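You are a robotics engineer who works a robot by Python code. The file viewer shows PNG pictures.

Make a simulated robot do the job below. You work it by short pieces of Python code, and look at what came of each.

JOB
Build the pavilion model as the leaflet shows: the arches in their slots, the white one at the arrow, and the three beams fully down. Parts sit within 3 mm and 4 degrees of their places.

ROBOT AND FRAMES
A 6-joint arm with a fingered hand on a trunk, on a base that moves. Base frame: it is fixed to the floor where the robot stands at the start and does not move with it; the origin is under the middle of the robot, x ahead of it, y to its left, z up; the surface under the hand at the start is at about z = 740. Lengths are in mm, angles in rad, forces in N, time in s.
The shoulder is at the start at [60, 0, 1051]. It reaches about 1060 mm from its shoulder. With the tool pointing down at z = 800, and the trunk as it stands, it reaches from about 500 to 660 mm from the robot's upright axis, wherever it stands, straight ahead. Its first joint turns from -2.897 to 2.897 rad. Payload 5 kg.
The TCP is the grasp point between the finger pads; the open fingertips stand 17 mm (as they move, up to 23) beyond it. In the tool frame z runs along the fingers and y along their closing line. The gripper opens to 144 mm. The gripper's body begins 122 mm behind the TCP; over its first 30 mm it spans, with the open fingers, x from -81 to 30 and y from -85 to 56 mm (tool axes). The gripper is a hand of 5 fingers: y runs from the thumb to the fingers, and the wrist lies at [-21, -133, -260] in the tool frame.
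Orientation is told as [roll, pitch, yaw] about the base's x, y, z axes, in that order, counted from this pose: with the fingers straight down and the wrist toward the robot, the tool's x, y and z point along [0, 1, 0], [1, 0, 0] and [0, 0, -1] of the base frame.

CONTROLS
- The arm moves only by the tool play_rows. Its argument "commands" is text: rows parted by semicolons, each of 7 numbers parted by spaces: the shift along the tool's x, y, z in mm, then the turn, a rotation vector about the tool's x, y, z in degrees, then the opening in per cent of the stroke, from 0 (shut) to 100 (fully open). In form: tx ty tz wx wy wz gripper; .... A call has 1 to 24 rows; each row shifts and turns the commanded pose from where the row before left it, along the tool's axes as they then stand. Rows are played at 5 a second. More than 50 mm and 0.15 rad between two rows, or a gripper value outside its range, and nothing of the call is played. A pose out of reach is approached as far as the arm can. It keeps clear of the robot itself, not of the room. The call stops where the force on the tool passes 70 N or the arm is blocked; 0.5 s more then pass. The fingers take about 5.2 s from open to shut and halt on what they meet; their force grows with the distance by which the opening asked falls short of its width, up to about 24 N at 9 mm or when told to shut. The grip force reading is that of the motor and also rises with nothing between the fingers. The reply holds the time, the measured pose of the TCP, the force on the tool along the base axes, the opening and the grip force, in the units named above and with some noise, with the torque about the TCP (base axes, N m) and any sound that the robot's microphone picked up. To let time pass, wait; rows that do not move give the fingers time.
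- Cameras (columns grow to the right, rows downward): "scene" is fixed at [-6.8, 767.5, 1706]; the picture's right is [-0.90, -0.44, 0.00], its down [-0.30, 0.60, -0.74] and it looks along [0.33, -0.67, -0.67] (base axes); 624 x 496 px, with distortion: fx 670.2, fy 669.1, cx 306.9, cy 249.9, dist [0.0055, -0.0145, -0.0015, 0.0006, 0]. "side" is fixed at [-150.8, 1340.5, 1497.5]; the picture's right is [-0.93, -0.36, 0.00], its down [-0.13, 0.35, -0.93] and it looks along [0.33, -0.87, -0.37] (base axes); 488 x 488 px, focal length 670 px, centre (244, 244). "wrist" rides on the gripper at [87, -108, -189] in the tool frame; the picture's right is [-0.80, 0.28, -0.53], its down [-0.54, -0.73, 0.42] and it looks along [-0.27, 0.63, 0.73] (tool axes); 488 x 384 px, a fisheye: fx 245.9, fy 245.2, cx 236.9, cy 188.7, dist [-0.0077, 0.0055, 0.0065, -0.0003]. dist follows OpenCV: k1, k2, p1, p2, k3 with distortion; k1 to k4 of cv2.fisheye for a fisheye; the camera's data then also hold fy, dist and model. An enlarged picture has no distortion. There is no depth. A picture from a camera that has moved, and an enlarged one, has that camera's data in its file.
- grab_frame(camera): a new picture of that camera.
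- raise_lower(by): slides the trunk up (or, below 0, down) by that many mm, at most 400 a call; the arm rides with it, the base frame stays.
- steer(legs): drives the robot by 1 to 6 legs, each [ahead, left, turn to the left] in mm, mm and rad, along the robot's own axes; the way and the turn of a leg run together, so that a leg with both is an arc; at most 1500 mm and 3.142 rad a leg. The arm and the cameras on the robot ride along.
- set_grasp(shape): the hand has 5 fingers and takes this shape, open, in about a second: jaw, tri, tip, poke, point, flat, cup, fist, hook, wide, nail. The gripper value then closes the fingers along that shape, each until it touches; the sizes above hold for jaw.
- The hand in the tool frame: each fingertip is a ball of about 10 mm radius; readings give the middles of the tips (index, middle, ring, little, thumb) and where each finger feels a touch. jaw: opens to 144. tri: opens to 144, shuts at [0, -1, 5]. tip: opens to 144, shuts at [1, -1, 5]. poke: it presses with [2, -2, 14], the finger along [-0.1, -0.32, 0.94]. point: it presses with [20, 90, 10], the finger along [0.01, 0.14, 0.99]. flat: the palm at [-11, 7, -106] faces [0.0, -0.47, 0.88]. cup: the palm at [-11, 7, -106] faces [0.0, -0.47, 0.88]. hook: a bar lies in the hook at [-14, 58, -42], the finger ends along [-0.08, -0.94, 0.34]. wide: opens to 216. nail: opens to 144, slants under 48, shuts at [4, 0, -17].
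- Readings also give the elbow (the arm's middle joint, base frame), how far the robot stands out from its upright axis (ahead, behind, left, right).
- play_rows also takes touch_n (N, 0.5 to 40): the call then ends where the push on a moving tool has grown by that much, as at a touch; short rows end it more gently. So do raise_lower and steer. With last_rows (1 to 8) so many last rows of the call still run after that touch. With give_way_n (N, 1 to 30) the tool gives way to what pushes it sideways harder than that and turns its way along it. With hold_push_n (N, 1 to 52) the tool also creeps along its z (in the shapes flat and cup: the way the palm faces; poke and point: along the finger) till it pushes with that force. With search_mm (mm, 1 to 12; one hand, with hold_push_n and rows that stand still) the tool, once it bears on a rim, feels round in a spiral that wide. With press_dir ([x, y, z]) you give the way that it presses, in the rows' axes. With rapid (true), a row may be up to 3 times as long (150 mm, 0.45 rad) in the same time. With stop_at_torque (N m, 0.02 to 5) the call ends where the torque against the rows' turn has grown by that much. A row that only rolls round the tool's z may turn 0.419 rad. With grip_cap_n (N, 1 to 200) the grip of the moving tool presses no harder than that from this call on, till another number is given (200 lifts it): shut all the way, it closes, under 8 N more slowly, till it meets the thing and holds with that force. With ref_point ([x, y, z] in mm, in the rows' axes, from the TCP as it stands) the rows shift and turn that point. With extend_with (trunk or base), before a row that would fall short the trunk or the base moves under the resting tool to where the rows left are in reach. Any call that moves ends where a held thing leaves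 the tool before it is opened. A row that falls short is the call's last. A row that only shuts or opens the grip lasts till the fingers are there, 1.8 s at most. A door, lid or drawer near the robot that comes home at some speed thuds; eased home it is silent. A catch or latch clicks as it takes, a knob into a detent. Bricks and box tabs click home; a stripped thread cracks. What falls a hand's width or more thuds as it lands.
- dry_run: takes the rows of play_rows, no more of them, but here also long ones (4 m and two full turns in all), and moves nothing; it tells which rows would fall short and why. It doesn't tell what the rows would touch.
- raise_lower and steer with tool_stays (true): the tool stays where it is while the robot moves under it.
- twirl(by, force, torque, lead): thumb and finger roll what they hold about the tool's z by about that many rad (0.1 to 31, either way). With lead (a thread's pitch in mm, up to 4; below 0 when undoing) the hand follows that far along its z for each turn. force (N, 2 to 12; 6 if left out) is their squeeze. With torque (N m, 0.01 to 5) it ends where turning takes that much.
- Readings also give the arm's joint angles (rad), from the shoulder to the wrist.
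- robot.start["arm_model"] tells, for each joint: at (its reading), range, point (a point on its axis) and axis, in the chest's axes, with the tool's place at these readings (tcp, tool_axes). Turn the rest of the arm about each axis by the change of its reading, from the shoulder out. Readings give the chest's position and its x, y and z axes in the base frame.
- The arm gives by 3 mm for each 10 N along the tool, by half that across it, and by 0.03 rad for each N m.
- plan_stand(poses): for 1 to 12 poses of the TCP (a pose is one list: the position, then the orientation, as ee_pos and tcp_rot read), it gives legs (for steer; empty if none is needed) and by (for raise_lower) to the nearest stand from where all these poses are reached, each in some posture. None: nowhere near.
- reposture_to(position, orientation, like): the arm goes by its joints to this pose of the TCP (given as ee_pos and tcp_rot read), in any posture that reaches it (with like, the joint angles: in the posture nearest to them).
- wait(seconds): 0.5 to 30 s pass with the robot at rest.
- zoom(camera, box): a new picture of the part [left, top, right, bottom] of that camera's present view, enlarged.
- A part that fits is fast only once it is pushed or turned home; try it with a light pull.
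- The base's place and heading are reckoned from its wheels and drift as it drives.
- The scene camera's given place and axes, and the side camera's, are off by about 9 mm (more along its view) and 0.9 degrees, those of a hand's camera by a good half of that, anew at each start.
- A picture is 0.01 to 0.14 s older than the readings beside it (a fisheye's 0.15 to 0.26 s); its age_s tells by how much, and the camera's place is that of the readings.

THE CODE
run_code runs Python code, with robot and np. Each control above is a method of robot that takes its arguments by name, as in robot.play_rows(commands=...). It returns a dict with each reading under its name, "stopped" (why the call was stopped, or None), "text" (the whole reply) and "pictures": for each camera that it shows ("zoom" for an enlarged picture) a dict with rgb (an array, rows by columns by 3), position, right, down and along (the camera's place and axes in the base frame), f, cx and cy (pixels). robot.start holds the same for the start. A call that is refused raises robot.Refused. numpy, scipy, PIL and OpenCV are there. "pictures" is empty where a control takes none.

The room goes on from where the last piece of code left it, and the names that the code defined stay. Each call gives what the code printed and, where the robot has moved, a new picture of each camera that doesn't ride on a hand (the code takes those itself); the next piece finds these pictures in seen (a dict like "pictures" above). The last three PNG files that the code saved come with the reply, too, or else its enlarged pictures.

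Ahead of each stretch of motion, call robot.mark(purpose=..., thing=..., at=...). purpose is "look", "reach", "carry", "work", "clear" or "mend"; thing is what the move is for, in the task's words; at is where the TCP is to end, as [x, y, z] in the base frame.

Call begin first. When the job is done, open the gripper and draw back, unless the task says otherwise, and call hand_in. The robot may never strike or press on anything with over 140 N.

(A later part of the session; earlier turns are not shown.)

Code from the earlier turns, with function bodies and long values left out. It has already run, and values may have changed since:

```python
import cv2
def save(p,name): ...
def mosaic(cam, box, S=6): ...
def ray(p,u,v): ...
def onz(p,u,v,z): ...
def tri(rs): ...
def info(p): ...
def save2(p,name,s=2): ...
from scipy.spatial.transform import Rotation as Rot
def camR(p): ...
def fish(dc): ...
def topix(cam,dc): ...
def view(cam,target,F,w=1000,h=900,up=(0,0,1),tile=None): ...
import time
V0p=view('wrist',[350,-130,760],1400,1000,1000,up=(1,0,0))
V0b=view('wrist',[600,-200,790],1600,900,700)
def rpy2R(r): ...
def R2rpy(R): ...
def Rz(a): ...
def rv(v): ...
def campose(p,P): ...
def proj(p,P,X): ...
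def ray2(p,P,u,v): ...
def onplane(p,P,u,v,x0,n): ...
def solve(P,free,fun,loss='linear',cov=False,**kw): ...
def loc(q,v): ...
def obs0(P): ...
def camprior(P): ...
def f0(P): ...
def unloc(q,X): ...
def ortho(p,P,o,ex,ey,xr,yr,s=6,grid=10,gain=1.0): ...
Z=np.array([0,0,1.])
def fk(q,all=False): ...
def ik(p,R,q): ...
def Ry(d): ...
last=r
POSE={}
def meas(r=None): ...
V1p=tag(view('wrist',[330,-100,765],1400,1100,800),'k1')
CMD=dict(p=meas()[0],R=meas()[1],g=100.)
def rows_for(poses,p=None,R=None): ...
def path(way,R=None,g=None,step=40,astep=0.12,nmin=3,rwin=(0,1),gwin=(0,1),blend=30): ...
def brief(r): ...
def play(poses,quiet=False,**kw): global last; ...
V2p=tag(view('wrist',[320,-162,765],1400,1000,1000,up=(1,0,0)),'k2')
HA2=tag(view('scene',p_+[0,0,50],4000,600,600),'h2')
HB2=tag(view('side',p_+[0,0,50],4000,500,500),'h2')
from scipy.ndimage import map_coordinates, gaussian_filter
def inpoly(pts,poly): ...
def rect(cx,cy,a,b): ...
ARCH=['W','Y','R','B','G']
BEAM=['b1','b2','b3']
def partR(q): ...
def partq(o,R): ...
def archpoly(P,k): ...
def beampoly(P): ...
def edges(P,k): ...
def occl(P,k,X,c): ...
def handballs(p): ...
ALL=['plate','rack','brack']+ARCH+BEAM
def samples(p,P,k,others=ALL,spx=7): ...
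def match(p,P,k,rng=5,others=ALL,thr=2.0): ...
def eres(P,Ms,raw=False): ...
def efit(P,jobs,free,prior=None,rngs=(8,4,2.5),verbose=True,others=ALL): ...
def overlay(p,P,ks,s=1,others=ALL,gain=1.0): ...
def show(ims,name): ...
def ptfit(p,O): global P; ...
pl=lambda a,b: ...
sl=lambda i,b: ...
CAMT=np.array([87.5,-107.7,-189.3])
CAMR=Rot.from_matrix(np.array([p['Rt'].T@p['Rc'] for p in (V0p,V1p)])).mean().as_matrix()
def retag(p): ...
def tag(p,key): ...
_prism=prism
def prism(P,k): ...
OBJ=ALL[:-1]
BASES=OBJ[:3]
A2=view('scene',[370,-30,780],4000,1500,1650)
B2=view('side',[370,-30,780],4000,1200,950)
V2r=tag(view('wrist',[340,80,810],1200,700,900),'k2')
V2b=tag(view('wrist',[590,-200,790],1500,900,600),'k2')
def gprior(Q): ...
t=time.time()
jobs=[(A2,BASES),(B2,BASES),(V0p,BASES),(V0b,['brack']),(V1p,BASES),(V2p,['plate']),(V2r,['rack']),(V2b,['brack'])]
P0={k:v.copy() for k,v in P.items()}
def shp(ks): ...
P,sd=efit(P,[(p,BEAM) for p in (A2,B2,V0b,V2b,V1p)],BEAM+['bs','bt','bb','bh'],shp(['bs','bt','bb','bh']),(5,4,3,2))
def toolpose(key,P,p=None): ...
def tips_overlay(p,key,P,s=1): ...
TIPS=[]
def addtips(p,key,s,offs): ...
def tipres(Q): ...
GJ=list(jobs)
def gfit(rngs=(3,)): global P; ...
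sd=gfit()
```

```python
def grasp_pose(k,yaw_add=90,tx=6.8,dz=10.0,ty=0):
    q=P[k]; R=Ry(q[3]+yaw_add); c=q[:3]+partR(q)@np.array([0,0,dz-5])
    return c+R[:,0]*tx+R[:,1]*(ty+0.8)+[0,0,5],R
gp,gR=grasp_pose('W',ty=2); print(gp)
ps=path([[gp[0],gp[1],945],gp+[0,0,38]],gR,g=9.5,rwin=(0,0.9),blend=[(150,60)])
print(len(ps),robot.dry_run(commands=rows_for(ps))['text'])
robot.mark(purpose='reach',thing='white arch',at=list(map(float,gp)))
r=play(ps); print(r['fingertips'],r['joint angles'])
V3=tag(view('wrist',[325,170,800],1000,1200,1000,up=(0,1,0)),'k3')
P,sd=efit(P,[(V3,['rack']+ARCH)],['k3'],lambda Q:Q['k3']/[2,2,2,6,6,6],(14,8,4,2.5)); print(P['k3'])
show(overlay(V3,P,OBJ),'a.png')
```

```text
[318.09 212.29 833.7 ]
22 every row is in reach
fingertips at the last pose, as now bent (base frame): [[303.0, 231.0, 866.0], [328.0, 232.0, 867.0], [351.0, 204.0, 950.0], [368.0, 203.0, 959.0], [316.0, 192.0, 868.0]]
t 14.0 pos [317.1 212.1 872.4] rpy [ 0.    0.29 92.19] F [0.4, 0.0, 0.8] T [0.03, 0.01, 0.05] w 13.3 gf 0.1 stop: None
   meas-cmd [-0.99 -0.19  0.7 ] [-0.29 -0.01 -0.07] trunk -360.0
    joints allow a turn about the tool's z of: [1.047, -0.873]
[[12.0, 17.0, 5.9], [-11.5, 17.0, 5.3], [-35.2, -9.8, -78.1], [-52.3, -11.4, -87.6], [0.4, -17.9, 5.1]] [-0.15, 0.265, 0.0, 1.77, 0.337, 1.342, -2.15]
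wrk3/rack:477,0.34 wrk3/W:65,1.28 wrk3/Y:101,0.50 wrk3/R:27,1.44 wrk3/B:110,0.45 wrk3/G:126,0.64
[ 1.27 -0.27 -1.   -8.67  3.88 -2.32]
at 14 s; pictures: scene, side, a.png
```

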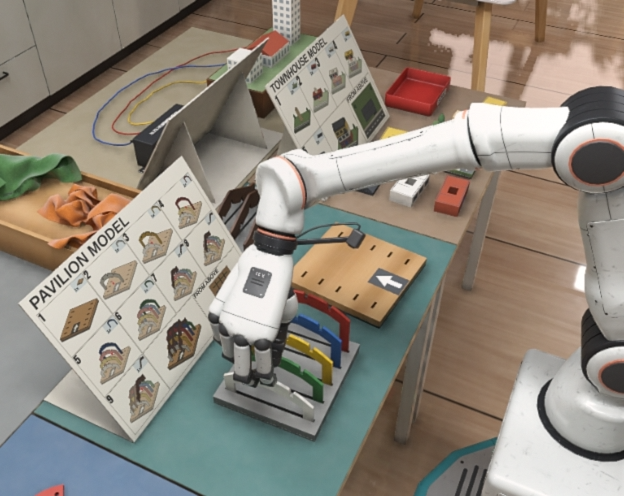

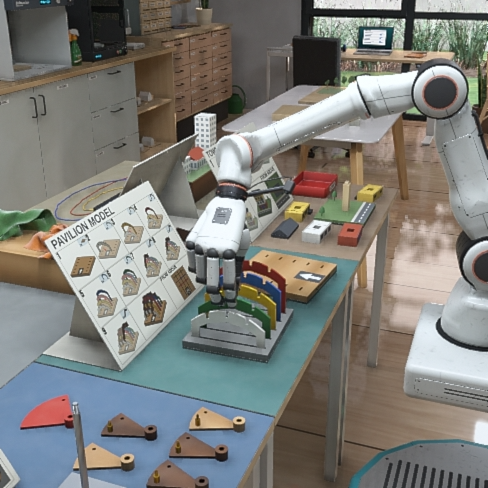

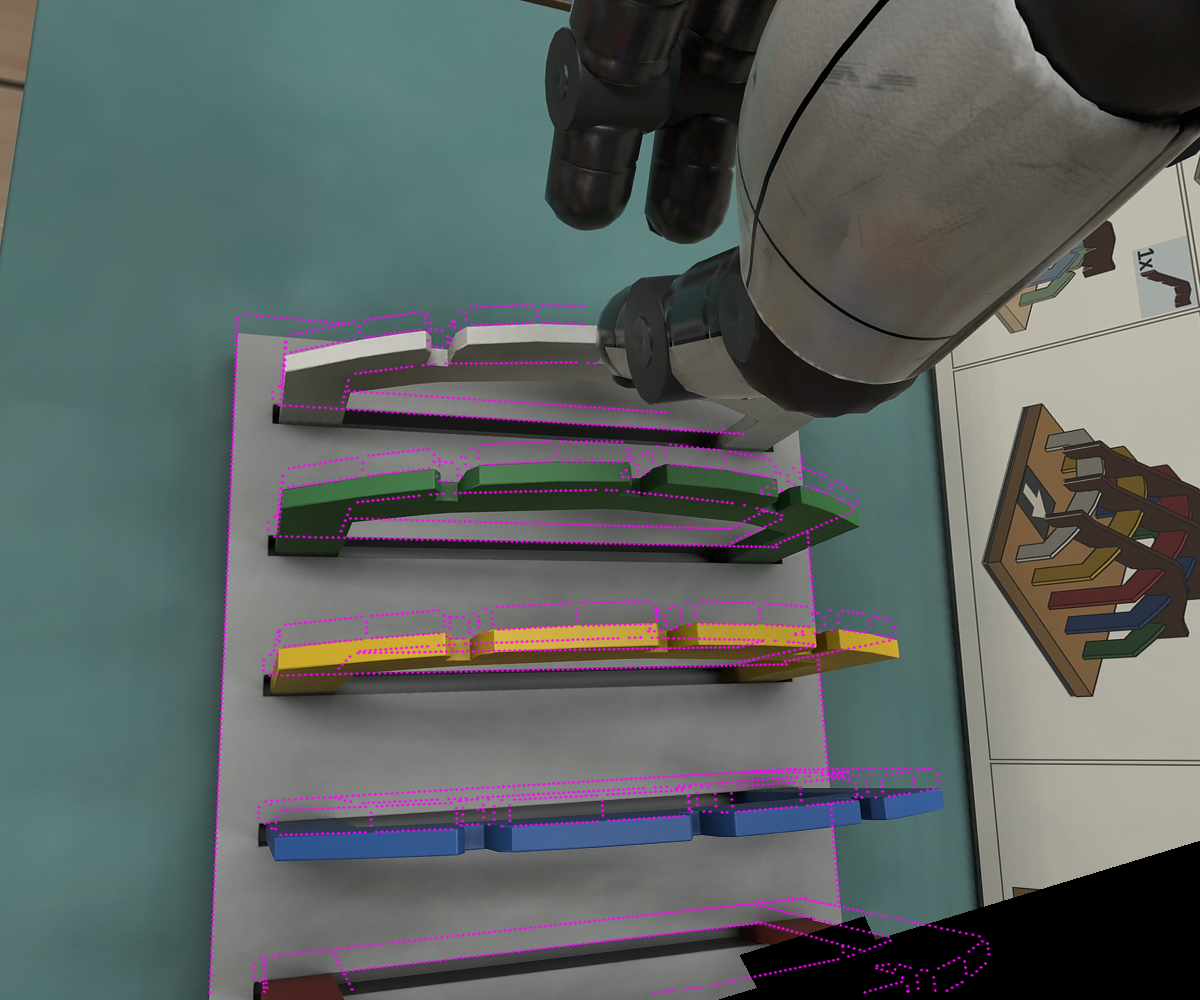

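```python
def gradimg(p):
    if 'gx' not in p:
        im=np.stack([gaussian_filter(p['rgb'][...,c].astype(np.float32),1.5) for c in range(3)],-1)
        p['gy'],p['gx']=np.gradient(im,axis=(0,1))
    return p['gx'],p['gy']
def score(p,uv,n):
    gx,gy=gradimg(p); h,w=gx.shape[:2]; u=np.clip(np.round(uv[:,0]).astype(int),0,w-1); v=np.clip(np.round(uv[:,1]).astype(int),0,h-1)
    return np.minimum(np.linalg.norm(gx[v,u]*n[:,:1]+gy[v,u]*n[:,1:],axis=1),12).sum()
def coarse(jobs,P,rx=7,rz=3,st=0.7):
    S=[]
    for p,ks in jobs:
        Xs=[];Ns=[]
        for k in ks:
            s=samples(p,P,k)
            if s is None or len(s[0])==0: continue
            A,B=edges(P,k); Xs.append(A[s[0]]+(B[s[0]]-A[s[0]])*s[1][:,None]); Ns.append(np.c_[-s[3][:,1],s[3][:,0]])
        if Xs: S.append((p,np.vstack(Xs),np.vstack(Ns)))
    best=(-1,None)
    for dx in np.arange(-rx,rx+.01,st):
        for dy in np.arange(-rx,rx+.01,st):
            for dz in np.arange(-rz,rz+.01,1.0):
                d=np.array([dx,dy,dz]); sc=sum(score(p,proj(p,P,X+d),n) for p,X,n in S)
                if sc>best[0]: best=(sc,d)
    return best[1]
def locate(p,ks,rx=7):
    global P
    key=p['key']; P[key]=np.zeros(6); P[key][:3]=-coarse([(p,ks)],P,rx)
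    P,sd=efit(P,[(p,ks)],[key],lambda Q:Q[key]/[4,4,4,10,10,10],(6,4,2.5)); print(key,'true-meas',P[key])
locate(V3,['rack']+ARCH)
p_,R_=meas()
HA3=tag(view('scene',p_,4000,600,600),'k3'); HB3=tag(view('side',p_,4000,500,500),'k3')
print(V3['Rt'].T@(V3['pos_raw']-V3['piv']))
show(overlay(V3,P,OBJ),'a.png')
show([tips_overlay(V3,'k3',P,1.4),tips_overlay(HA3,'k3',P,1.5),tips_overlay(HB3,'k3',P,2)],'b.png')
```

```text
wrk3/rack:726,0.27 wrk3/W:124,0.39 wrk3/Y:270,0.15 wrk3/R:19,0.11 wrk3/B:290,0.36 wrk3/G:247,0.30
k3 true-meas [ 0.97  4.39 -0.56  1.72  3.04 -1.68]
[  86.3  -106.62 -188.17]
at 14 s; pictures: a.png, b.png
```

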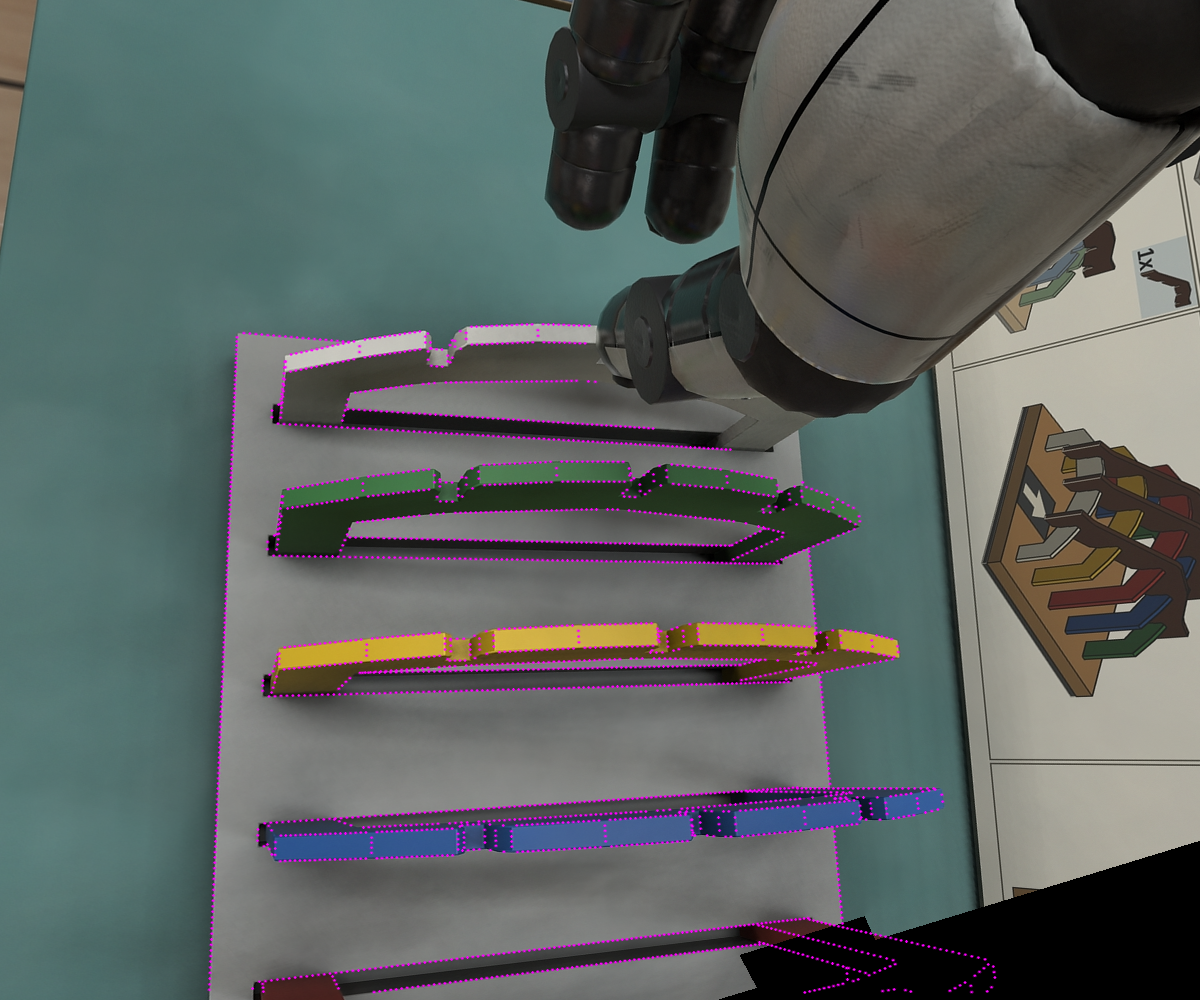

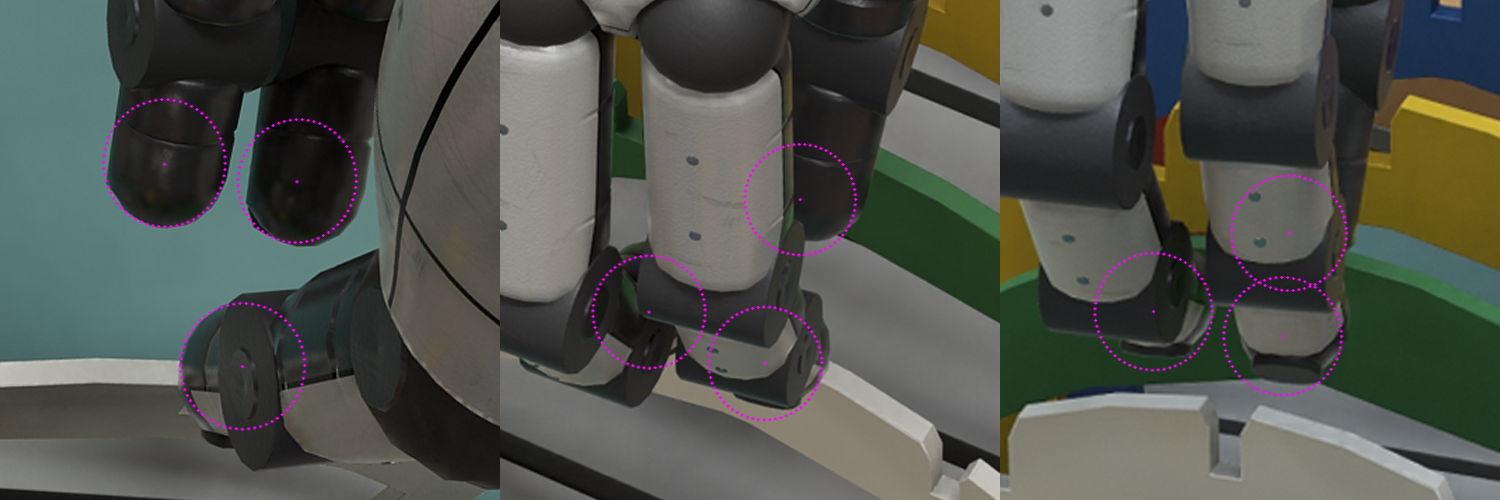

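```python
addtips(HA3,'k3',1.5,{4:(9,-17)}); addtips(HB3,'k3',2,{0:(7,-12)}); addtips(V3,'k3',1.4,{0:(1,4),1:(5,9),4:(4,3)})
def gprior(Q):
    return np.concatenate([camprior(Q),Q['k0']/[3,3,1.5,3,3,5]]+[Q[k]/[1.5,1.5,1.2,3,3,3] for k in Q if k[0]=='k' and k!='k0']+[[(Q['pd'][2]-40)/0.003]])*0.5
GJ.append((V3,['rack']))
gfit(); sd=gfit()
for k in sd: print(k,P[k],sd[k]/2)
print(tipres(P))
P,sd=efit(P,[(p,ARCH) for p in (A2,B2,V1p,V2r)]+[(V3,ARCH+['rack'])],ARCH+['as','th','k3'],shp(['as','th']),(3,2))
for k in ARCH: print(k,P[k],unloc(P['rack'],P[k][:3]))
print(P['as'],P['th'],P['k3'])
show([tips_overlay(V3,'k3',P,1.4),tips_overlay(HA3,'k3',P,1.5),tips_overlay(HB3,'k3',P,2)],'b.png')
```

```text
c_scene [  9.33   0.73 -17.96  -1.91   4.88   0.88] [1.8  0.79 0.86 0.14 1.37 1.24]
c_side [ -2.27  -0.94  -4.03 -10.62  -3.69   4.17] [2.8  0.76 0.94 0.16 1.71 0.72]
c_wrist [ 5.18  2.01  3.45 -1.28  4.27  3.88] [0.42 0.46 0.43 1.7  1.6  1.92]
plate [ 321.85 -163.66  764.75   -6.31] [0.86 0.87 0.72 0.11]
rack [328.74 125.87 760.87   2.24] [0.92 0.87 0.72 0.11]
brack [ 596.21 -204.47  760.67    0.35] [0.88 1.1  0.72 0.11]
k1 [-0.04 -0.57  0.87 -0.52  2.24  1.58] [0.99 0.86 0.63 1.44 1.43 1.56]
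k2 [-0.52 -1.59 -0.67 -2.98  1.18 -3.38] [0.84 0.85 0.62 1.44 1.43 1.56]
k0 [ 2.06  0.83 -0.43  2.   -0.89  3.11] [1.   0.85 0.63 1.44 1.44 1.56]
k3 [ 0.83  1.72 -0.19  1.12  2.8  -1.31] [1.   0.91 0.62 1.5  1.48 1.56]
[-0.66 -0.51 -0.18 -0.78 -0.    1.27 -0.13 -0.26  0.52 -0.94  1.71  0.01  0.03 -0.26  0.56 -1.32  2.2   0.54 -0.59  1.77 -0.25  0.55 -0.47 -0.4  -1.05 -1.32
 -0.86 -0.01]
sc/W:265,0.15 sc/Y:286,0.18 sc/R:312,0.13 sc/B:295,0.17 sc/G:281,0.23 si/W:247,0.29 si/Y:231,0.30 si/R:209,0.17 si/B:227,0.25 si/G:233,0.26 wrk1/Y:62,0.21 wrk1/R:268,0.18 wrk1/B:175,0.18 wrk1/G:15,0.38 wrk2/W:36,0.10 wrk2/Y:129,0.08 wrk2/R:294,0.14 wrk2/B:241,0.19 wrk2/G:89,0.06 wrk3/W:124,0.14 wrk3/Y:267,0.14 wrk3/R:19,0.08 wrk3/B:292,0.26 wrk3/G:246,0.14 wrk3/rack:740,0.20
W [325.49 208.03 822.84   2.24  -1.73   0.01] [-0.03 82.22 61.98]
Y [328.55 129.01 846.87   2.24  -1.86  -0.01] [-0.07  3.15 86.  ]
R [331.69  50.71 870.8    2.26  -2.31   0.03] [  0.   -75.22 109.93]
B [330.11  89.78 858.82   2.27  -2.03   0.02] [ -0.04 -36.11  97.95]
G [327.02 168.56 834.88   2.23  -1.83   0.01] [-0.05 42.73 74.02]
[  2.93  44.02 -10.35  81.86  64.16   1.86   8.97  12.95  10.5    4.89  -0.57  -2.67   0.55  -8.88 -22.8  -34.6  -24.34 -21.6  -12.67] [4.89] [ 0.76  1.7  -0.29  1.2   2.25 -1.21]
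at 14 s; pictures: b.png
```

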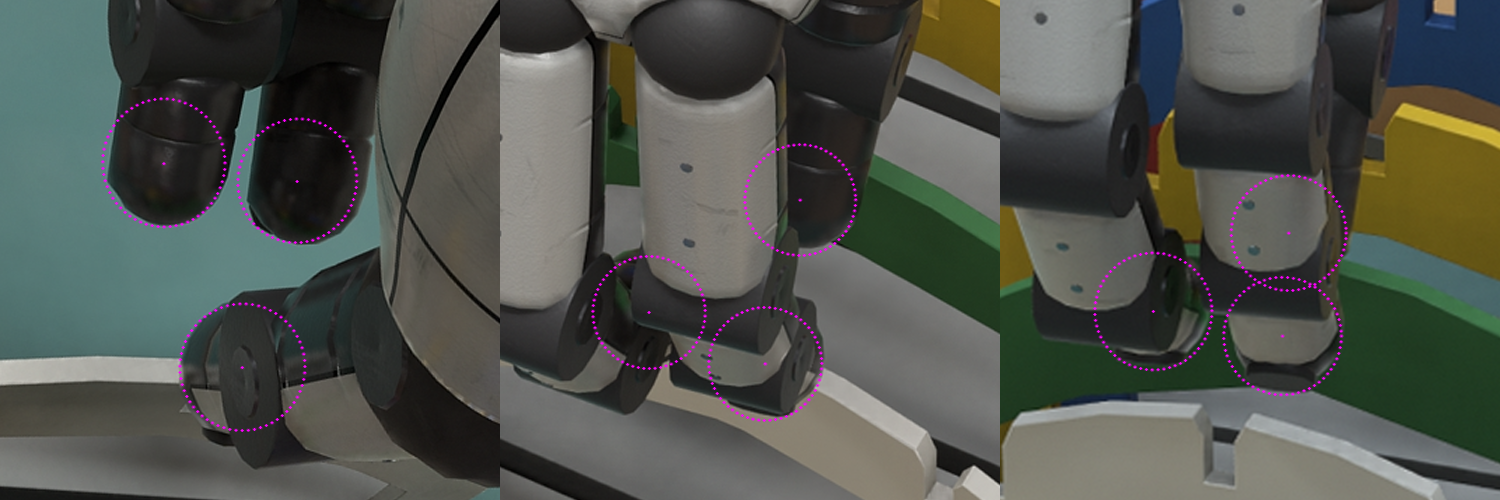

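```python
def cmd_for(p,R,key):
    o,Rt=toolpose(key,P); c=POSE[key]['cmd']; return c['p']+(p-o),R@Rt.T@c['R']
def still(n,g=None): return [(CMD['p'].copy(),CMD['R'].copy(),CMD['g'] if g is None else g) for _ in range(n)]
gp,gR=cmd_for(*grasp_pose('W',ty=1.5,dz=9.5),'k3')
r=play(path([gp+[0,0,22],gp],gR,step=8,rwin=(0,.5),blend=6),touch_n=4)
if not r['stopped']:
    gp,gR=cmd_for(*grasp_pose('W',ty=0,dz=9.5),'k3')
    r=play([(gp,gR,0)]*4,grip_cap_n=16); print(r['fingertips'])
V4=tag(view('wrist',[325,190,800],1000,900,600,up=(0,1,0)),'k4'); locate(V4,['rack','Y','B'])
A4=tag(view('scene',P['W'][:3],4000,800,700),'k4'); B4=tag(view('side',P['W'][:3],4000,600,500),'k4')
old=P['W'].copy()
P,sd=efit(P,[(p,['W','G']) for p in (V4,A4,B4)],['W','G'],None,(8,5,3,2)); print(P['W']-old,P['G'])
def inhand(k,key):
    o,R=toolpose(key,P); return R.T@(P[k][:3]-o),R.T@partR(P[k])
print(*inhand('W','k4'))
show([overlay(V4,P,['W']),overlay(A4,P,['W'])],'a.png')
```

```text
t 16.1 pos [314.4 208.7 832.7] rpy [ 0.17 -0.06 92.48] F [-0.1, 0.1, -0.1] T [-0.02, 0.0, -0.02] w 13.3 gf 0.0 stop: None
   meas-cmd [-4.43  0.02  0.76] [-0.17  0.29  0.11] trunk -360.0
    joints allow a turn about the tool's z of: [0.873, -0.873]
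t 17.4 pos [316.5 208.7 833.4] rpy [ 0.17 -0.06 92.48] F [-0.7, -0.6, -0.6] T [0.0, 0.01, 0.02] w 1.1 gf 16.3 stop: None
   meas-cmd [-2.38  1.52  1.46] [-0.17  0.29  0.11] trunk -360.0
    mean force: [-0.12, -0.08, 0.33]
    touch: [[13.1, 3.7, 5.4], [-11.5, 2.9, 5.4], -, -, [0.2, -2.2, 4.3]]
    joints allow a turn about the tool's z of: [0.873, -0.873]
[[12.5, 11.3, 4.9], [-11.7, 11.9, 5.5], [-34.8, -9.6, -84.8], [-50.6, -10.1, -92.6], [-0.1, -10.0, 4.2]]
wrk4/rack:357,0.13 wrk4/Y:338,0.12
k4 true-meas [ 0.5   0.01 -0.51  1.55 -0.83  0.12]
wrk4/W:132,0.25 wrk4/G:250,0.13 sc/W:139,0.20 sc/G:130,0.18 si/W:196,0.25 si/G:140,0.20
[ 0.03  0.26  0.62  0.04 -0.65  0.03] [327.04 168.57 834.9    2.24  -1.81   0.04]
[-8.51 -0.82  9.41] [[-1.   -0.    0.  ]
 [-0.    1.    0.04]
 [-0.    0.04 -1.  ]]
at 17 s; pictures: scene, side, a.png
```

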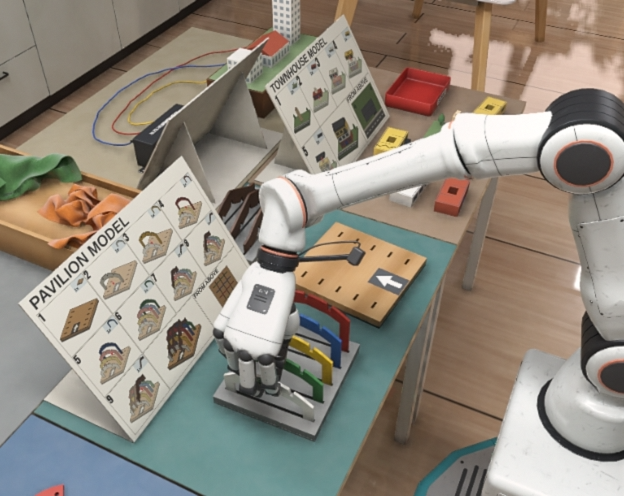

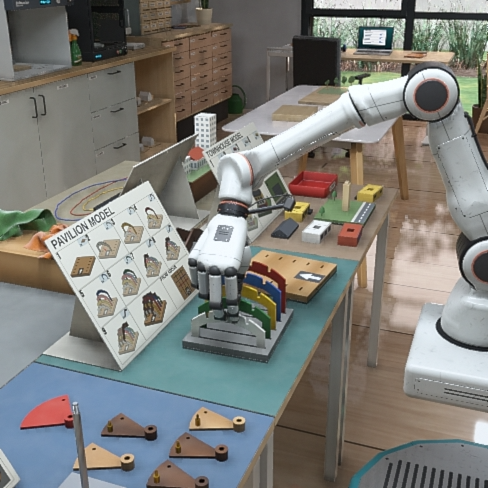

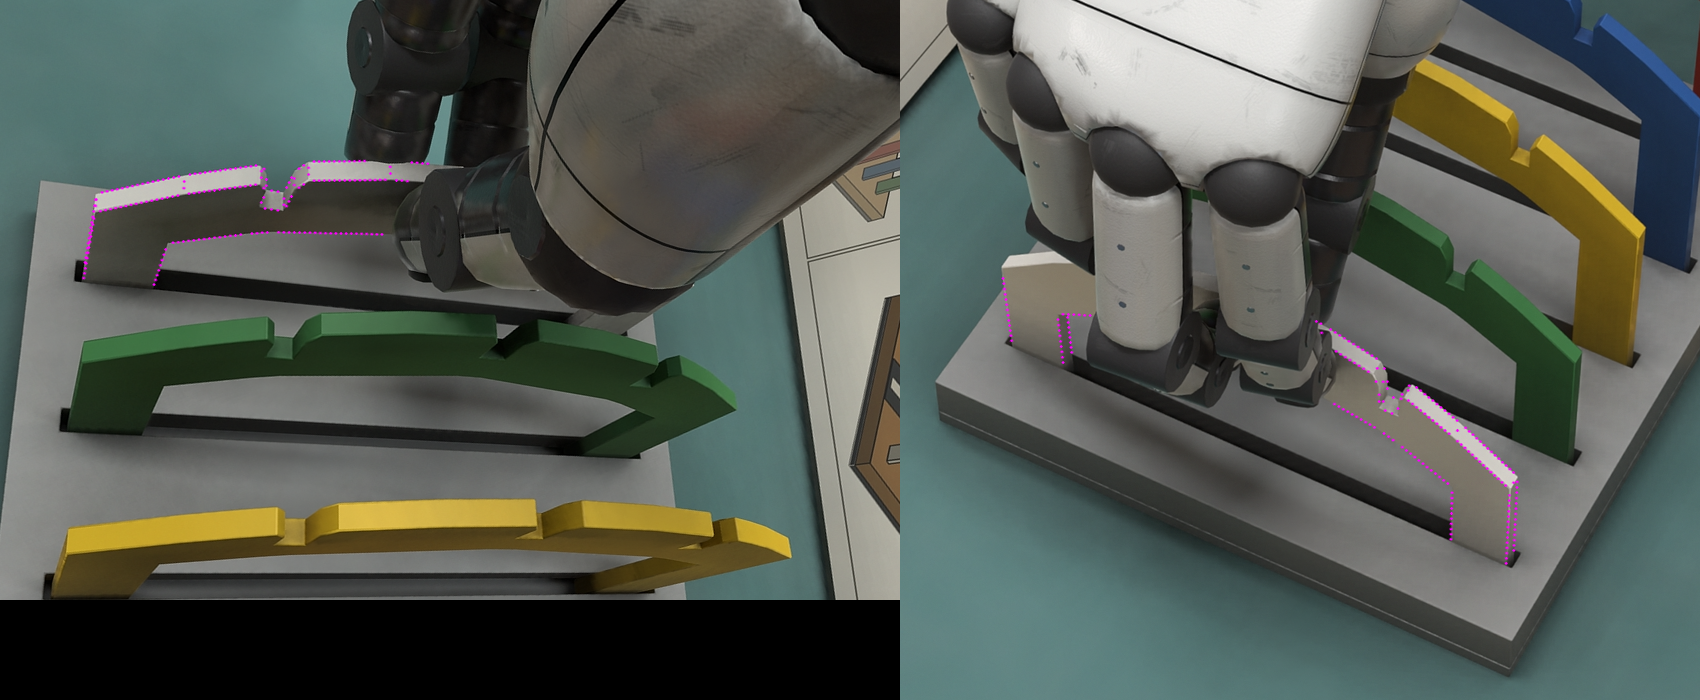

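```python
P['ah']=np.array([78.,12])
def archH(k): return P['ah'][0]+12*dict(W=0,G=1,Y=2,B=3,R=4)[k]
def arch_goal(k,gap):   # gap: leg ends above plate top
    i=ARCH.index(k); return loc(P['plate'],[(i-2)*40,0,archH(k)+gap]),Rz(np.radians(P['plate'][3]-90))
def tool_for(goal,ih):
    R=goal[1]@ih[1].T; return goal[0]-R@ih[0],R
IH=inhand('W','k4')
tp,tR=tool_for(arch_goal('W',10),IH)
robot.mark(purpose='carry',thing='white arch',at=list(map(float,tp-[0,0,26])))
c=CMD['p'].copy()
ps=[(c+[0,0.04*z,z],CMD['R'],0) for z in (3,9,18,32)]
sv=dict(CMD); CMD['p']=ps[-1][0]
ps+=path([[c[0],c[1],995],[tp[0]+8,tp[1]+30,995],tp],tR,rwin=(0.18,0.85),blend=[(70,90),(90,70)],step=42)[1:]
CMD.update(sv)
for p_,R_,g_ in ps: print(p_,np.degrees(R2rpy(R_)))
print(len(ps),robot.dry_run(commands=rows_for(ps[:24]))['text'])
```

```text
[318.88 207.3  834.94] [-0.13 -0.21 92.37]
[318.88 207.54 840.94] [-0.13 -0.21 92.37]
[318.88 207.9  849.94] [-0.13 -0.21 92.37]
[318.88 208.46 863.94] [-0.13 -0.21 92.37]
[318.88 208.38 872.08] [-0.13 -0.21 92.37]
[318.88 208.28 882.25] [-0.13 -0.21 92.37]
[318.88 208.14 896.49] [-0.13 -0.21 92.37]
[318.88 207.97 914.81] [-0.13 -0.21 92.37]
[318.78 207.25 937.17] [-0.13 -0.21 92.37]
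[317.43 200.53 961.03] [-0.13 -0.21 92.37]
[314.05 184.06 979.27] [-0.24 -0.35 85.72]
[309.46 161.87 989.69] [-0.35 -0.5  78.99]
[304.46 137.74 994.06] [-0.43 -0.66 72.26]
[299.36 113.23 995.  ] [-0.49 -0.82 65.54]
[294.27  88.68 995.  ] [-0.54 -1.   58.81]
[289.17  64.14 995.  ] [-0.56 -1.18 52.08]
[284.07  39.59 995.  ] [-0.56 -1.36 45.35]
[278.97  15.05 995.  ] [-0.54 -1.54 38.63]
[273.87  -9.5  995.  ] [-0.5  -1.71 31.9 ]
[268.77 -34.04 994.8 ] [-0.44 -1.88 25.17]
[263.66 -58.47 992.7 ] [-0.36 -2.05 18.44]
[258.65 -82.18 986.41] [-0.27 -2.2  11.71]
[ 254.04 -103.62  974.46] [-0.15 -2.34  4.97]
[ 250.36 -120.14  956.16] [-0.02 -2.46 -1.76]
[ 248.   -130.06  933.45] [ 0.07 -2.53 -6.1 ]
[ 246.63 -135.27  911.74] [ 0.07 -2.53 -6.1 ]
[ 245.55 -139.3   893.9 ] [ 0.07 -2.53 -6.1 ]
[ 244.72 -142.44  880.03] [ 0.07 -2.53 -6.1 ]
[ 244.12 -144.67  870.13] [ 0.07 -2.53 -6.1 ]
[ 243.76 -146.02  864.18] [ 0.07 -2.53 -6.1 ]
[ 243.64 -146.46  862.2 ] [ 0.07 -2.53 -6.1 ]
31 every row is in reach
fingertips at the last pose, as now bent (base frame): [[259.0, -107.0, 953.0], [259.0, -132.0, 953.0], [234.0, -154.0, 1042.0], [233.0, -170.0, 1050.0], [239.0, -119.0, 953.0]]
at 17 s; pictures: scene, side
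```

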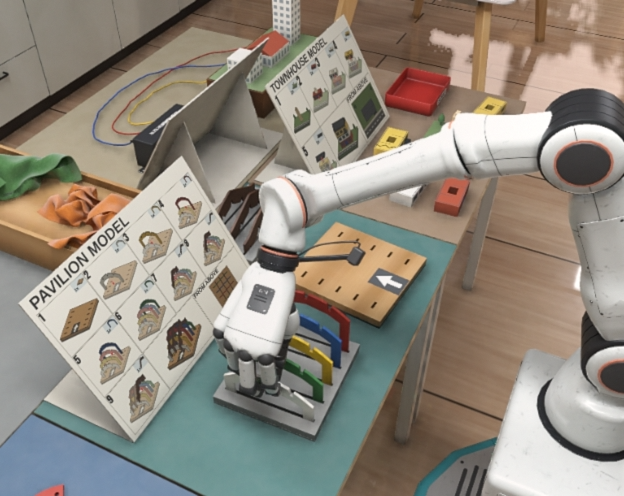

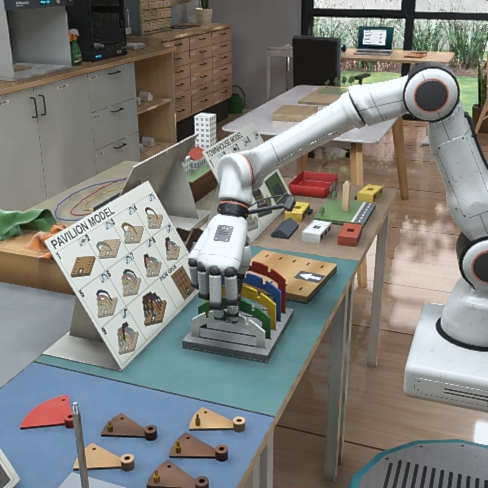

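```python
from scipy.spatial import cKDTree
def path2(way,R=None,g=None,step=46,astep=0.143,rwin=(0,1),gwin=(0,1),blend=30,up=(0.08,0.22,0.45,0.75),dn=(0.7,0.42,0.2,0.06)):
    pts=np.array([CMD['p']]+[np.array(w,float) for w in way]); R=CMD['R'] if R is None else R; g=CMD['g'] if g is None else g
    D=[pts[0]]
    for i in range(1,len(pts)-1):
        a,b,c=pts[i-1],pts[i],pts[i+1]; la,lc=np.linalg.norm(b-a),np.linalg.norm(c-b)
        bl=blend[i-1] if isinstance(blend,(list,tuple)) else (blend,blend)
        s=b+(a-b)/la*min(bl[0],la*(.95 if i==1 else .5)); e=b+(c-b)/lc*min(bl[1],lc*(.95 if i==len(pts)-2 else .5))
        D+=[(1-t)**2*s+2*t*(1-t)*b+t*t*e for t in np.linspace(0,1,16)]
    D=np.array(D+[pts[-1]]); S=np.r_[0,np.cumsum(np.linalg.norm(np.diff(D,axis=0),axis=1))]+np.arange(len(D))*1e-9
    w=Rot.from_matrix(R@CMD['R'].T).as_rotvec(); f=np.linspace(0,1,400); fr=np.clip((f-rwin[0])/(rwin[1]-rwin[0]),0,1)
    m=np.r_[0,np.cumsum(np.maximum(np.diff(f)*S[-1]/step,np.diff(fr)*np.linalg.norm(w)/astep)+1e-12)]
    nm=max(0,int(np.ceil(m[-1]-sum(up)-sum(dn)))); v=np.r_[up,np.ones(nm),dn]; ms=np.cumsum(v)/v.sum()*m[-1]; out=[]; n=len(ms)
    for i,mi in enumerate(ms):
        fi=np.interp(mi,m,f); fg=np.clip(((i+1)/n-gwin[0])/(gwin[1]-gwin[0]+1e-9),0,1)
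        out.append((np.array([np.interp(fi*S[-1],S,D[:,k]) for k in range(3)]),rv(w*np.interp(fi,f,fr))@CMD['R'],CMD['g']+(g-CMD['g'])*fg))
    return out
def cloud(k,Q=None):
    A,B=edges(Q or P,k); return np.vstack([a+(b-a)*np.linspace(0,1,int(np.linalg.norm(b-a)/2)+2)[:,None] for a,b in zip(A,B)])
def clearance(ps,k,ih,others):
    Q=dict(P); Q[k]=np.zeros(6); L_=cloud(k,Q)@ih[1].T+ih[0]; T=cKDTree(np.vstack([cloud(o) for o in others])); out=[]; pp,pR=CMD['p'],CMD['R']
    for p,R,g in ps:
        w=Rot.from_matrix(R@pR.T).as_rotvec()
        out.append(min(T.query(L_@(rv(w*t)@pR).T+pp+(p-pp)*t)[0].min() for t in (.2,.4,.6,.8,1))); pp,pR=p,R
    return np.round(out).astype(int)
ps=path2([[c[0],c[1]+4,995],[tp[0]+2,tp[1]+10,995],tp],tR,rwin=(0.17,0.9),blend=[(70,90),(90,70)])
cl=clearance(ps,'W',IH,['G','Y','B','R','leaf']); print(len(ps),cl)
assert cl.min()>15 and len(ps)<=25
r=play(ps); print(r['fingertips'],r['joint angles'])
NK=[5]
def newkey(): NK[0]+=1; return f'k{NK[0]}'
def look_held(k,ih,refs,rx=5,F=1100,fixed=True,first=True,img=True):
    global P,V,A,B
    key=newkey(); o,R=meas(); c=o+R@ih[0]+[0,0,-0.6*archH(k) if k in ARCH else -30]
    V=tag(view('wrist',c,F,1150,850,up=R[:,1]),key); locate(V,refs,rx)
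    o,R=toolpose(key,P); P[k]=partq(o+R@ih[0],R@ih[1]); J=[(V,[k])]
    if fixed:
        A=tag(view('scene',c,4000,800,800),key); B=tag(view('side',c,4000,600,500),key); J+=[(A,[k]),(B,[k])]
    if first: P[k][:3]+=coarse(J,P,2.1,2)
    P,sd=efit(P,J,[k],None,(8,5,3,2) if first else (4,3,2))
    ih2=inhand(k,key); print('in hand',ih2[0],'change',ih2[0]-ih[0],np.degrees(Rot.from_matrix(ih2[1]@ih[1].T).as_rotvec()),'true-cmd',o-CMD['p'],np.degrees(Rot.from_matrix(R@CMD['R'].T).as_rotvec()))
    if img: show([overlay(p,P,[k]) for p,_ in J[:2]],'a.png')
    return key,ih2
key,IH=look_held('W',IH,['plate'])
def legs(k):
    for sx in (-73,73): print('leg',unloc(P['plate'],P[k][:3]+partR(P[k])@np.array([sx,0,-archH(k)]))-[(ARCH.index(k)-2)*40,-sx,0])
    print('tilt',P[k][4:],'yaw',P[k][3]-P['plate'][3]+90)
legs('W')
```

```text
21 [ 33  33  33  32  31  39  51  42  27  27  50  51  53  62  77  94 107 112 113 114 114]
t 22.5 pos [ 241.5 -146.8  862.8] rpy [-0.17 -2.29 -5.96] F [-0.1, 0.1, 0.1] T [0.01, -0.01, 0.0] w 0.7 gf 16.3 stop: None
   meas-cmd [-2.14 -0.34  0.6 ] [-0.22  0.26  0.13] trunk -360.0
    touch: [[12.1, 2.7, 5.1], [-12.6, 2.7, 4.7], -, -, [0.2, -2.1, 4.0]]
    joints allow a turn about the tool's z of: [0.0, -1.745]
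[[11.4, 10.0, 5.8], [-11.9, 9.3, 4.7], [-35.2, -6.2, -92.9], [-52.8, -7.5, -99.8], [-0.2, -11.1, 3.8]] [0.534, -0.297, 0.0, 2.424, 0.501, 0.522, -1.052]
wrk6/plate:257,0.06
k6 true-meas [ 0.66 -1.46  0.08  0.93 -1.36 -2.7 ]
wrk6/W:165,0.31 sc/W:143,0.24 si/W:134,0.33
in hand [-9.1  -0.21 10.6 ] change [-0.6   0.61  1.19] [ 0.47 -1.   -0.12] true-cmd [-1.49 -1.8   0.68] [-0.16  0.19 -0.03]
leg [-1.58 -4.2   8.06]
leg [-1.43 -4.17 11.08]
tilt [-0.63 -1.18] yaw 0.053050925159297435
at 23 s; pictures: scene, side, a.png
```

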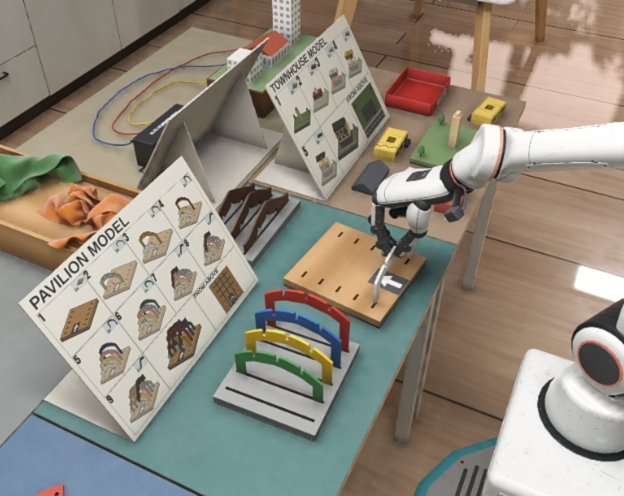

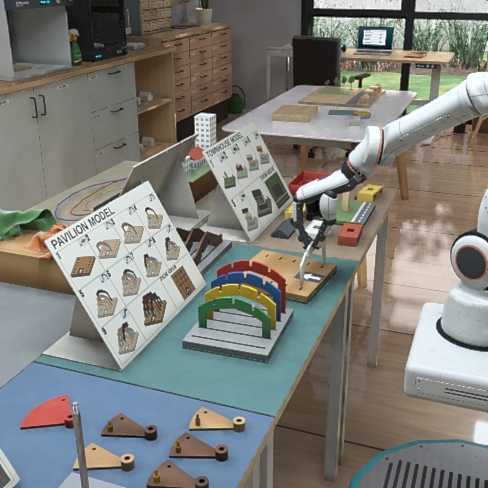

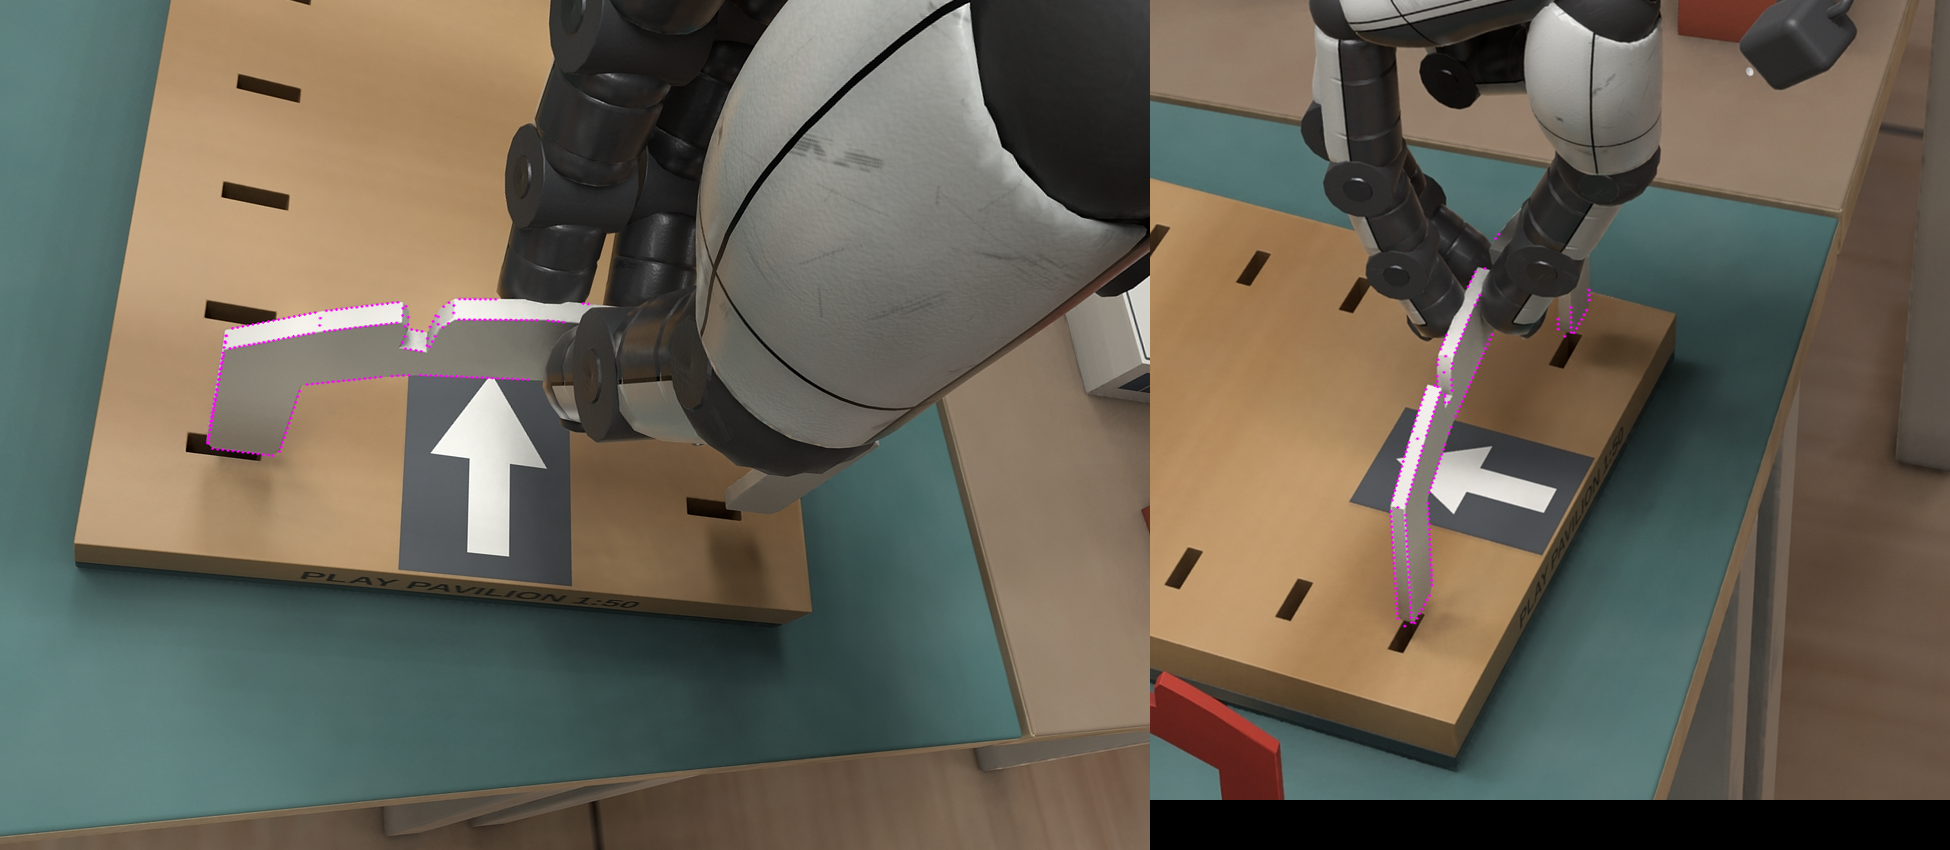

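```python
def handballs(p):
    if 'ft' not in p: return []
    ft=p['ft']; S=[]
    def seg(a,b,r0,r1): 
        for t in np.linspace(0,1,7): S.append((np.array(a,float)*(1-t)+np.array(b,float)*t,r0*(1-t)+r1*t))
    for i in range(4):
        if ft[i][2]>-40: seg(ft[i],ft[i]+[0,15,-19],11.5,15); seg(ft[i]+[0,15,-19],[ft[i][0],41,-45],15,16); seg([ft[i][0],41,-45],[ft[i][0],42,-110],16,16)
        else: seg(ft[i],[ft[i][0],35,-55],14,16); seg([ft[i][0],35,-55],[ft[i][0],35,-110],16,16)
    seg(ft[4],ft[4]+[0,-12,-26],12,16); seg(ft[4]+[0,-12,-26],[0,-42,-66],15,17); seg([0,-42,-66],[0,-35,-125],18,22)
    if p['cam']!='wrist':
        for x in (0,-30,-55): seg([x,35,-115],[x*.6-5,-70,-175],26,36)
        seg([-21,-70,-175],[-21,-133,-260],45,60); seg([87,-108,-189],[60,-110,-210],26,26)
    return [(p['piv']+p['Rt']@c,r) for c,r in S]
P,sd=efit(P,[(V,['W','plate']),(A,['W']),(B,['W'])],['W','ah',key],lambda Q:[(Q['ah'][1]-12)*100],(4,3,2)); print(P['ah'],sd['W']); legs('W')
lp=P['W'][:3]+partR(P['W'])@np.array([-73,0,-78])
z1=view('wrist',lp,1500,240,240,up=(1,0,0)); z2=view('side',lp,4000,120,120); z3=view('scene',lp,4000,160,160)
show([overlay(z1,P,[],2.5),overlay(z2,P,[],5),overlay(z3,P,[],3.75)],'a.png')
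```

```text
wrk6/W:171,0.24 wrk6/plate:271,0.06 sc/W:147,0.24 si/W:138,0.34
[77.33 12.  ] [0.08 0.16 0.21 0.03 0.09 0.11]
leg [-1.72 -4.1   8.77]
leg [-1.53 -4.07 11.67]
tilt [-0.76 -1.14] yaw 0.0657786023032827
at 23 s; pictures: a.png
```

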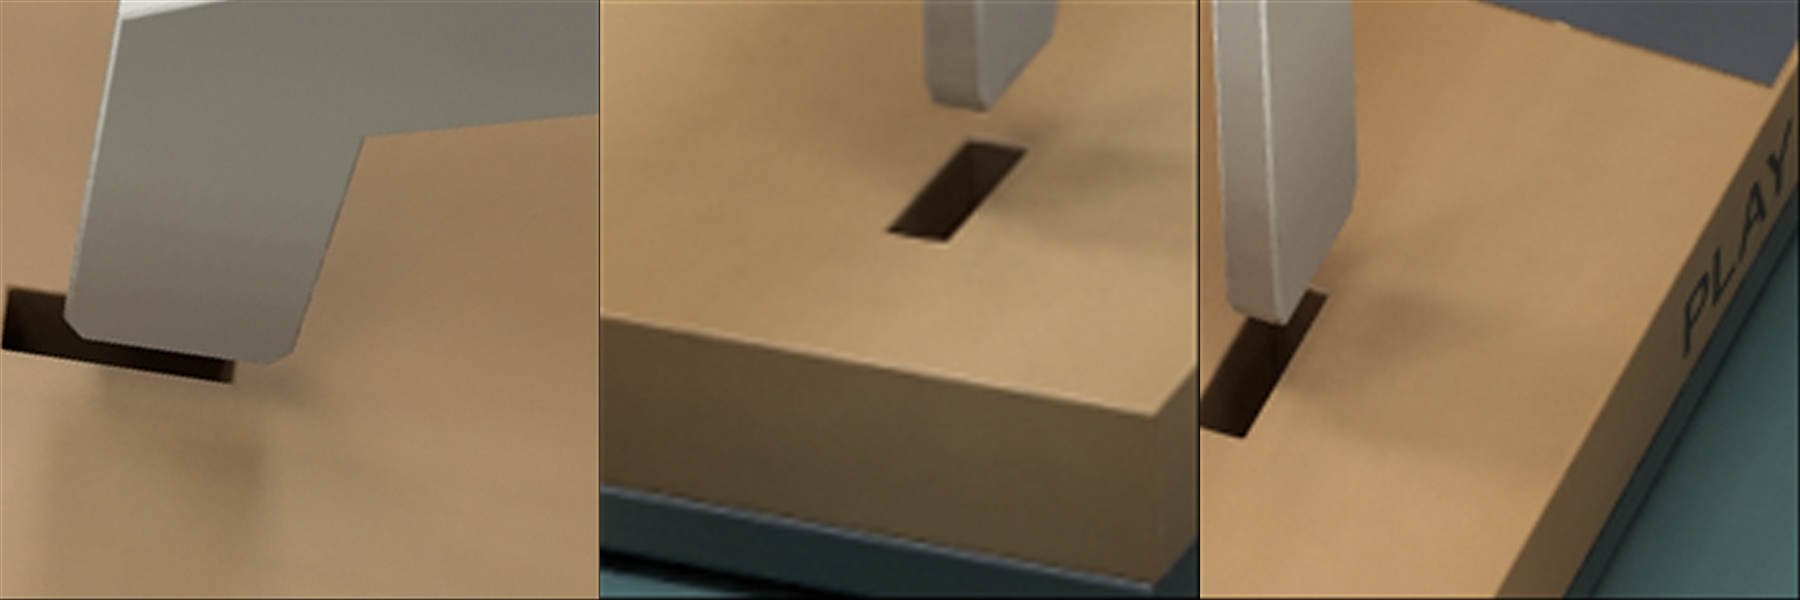

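```python
P['ah']=np.array([77.8,12]); IH=inhand('W',key)
def glide(p,R,fr=(0.3,0.75,1,1),g=None):
    w=Rot.from_matrix(R@CMD['R'].T).as_rotvec()
    return [(CMD['p']+(p-CMD['p'])*f,rv(w*f)@CMD['R'],CMD['g'] if g is None else g) for f in fr]
cp,cR=cmd_for(*tool_for(arch_goal('W',2),IH),key)
r=play(glide(cp,cR))
key,IH=look_held('W',IH,['plate'],rx=3.5,first=False); legs('W')
```

```text
t 23.6 pos [ 242.1 -143.9  855.5] rpy [ 1.2  -3.32 -6.25] F [-0.1, 0.6, -0.4] T [-0.03, 0.03, 0.0] w 0.7 gf 16.0 stop: None
   meas-cmd [-2.27  0.29  0.86] [-0.01 -0.03 -0.03] trunk -360.0
    touch: [[11.3, 3.4, 4.9], [-11.6, 3.2, 4.2], -, -, [0.4, -2.2, 3.8]]
    joints allow a turn about the tool's z of: [0.0, -1.745]
wrk7/plate:262,0.05
k7 true-meas [ 1.59 -0.86 -0.07 -4.92  1.21  1.54]
wrk7/W:172,0.36 sc/W:149,0.30 si/W:137,0.53
in hand [-9.09 -0.32 10.42] change [ 0.02 -0.12 -0.2 ] [ 0.01 -0.07  0.14] true-cmd [-0.68 -0.57  0.79] [-0.29  0.04  0.06]
leg [0.83 1.04 2.09]
leg [0.73 1.04 2.52]
tilt [ 0.17 -0.17] yaw -0.04017327631210321
at 24 s; pictures: scene, side, a.png
```

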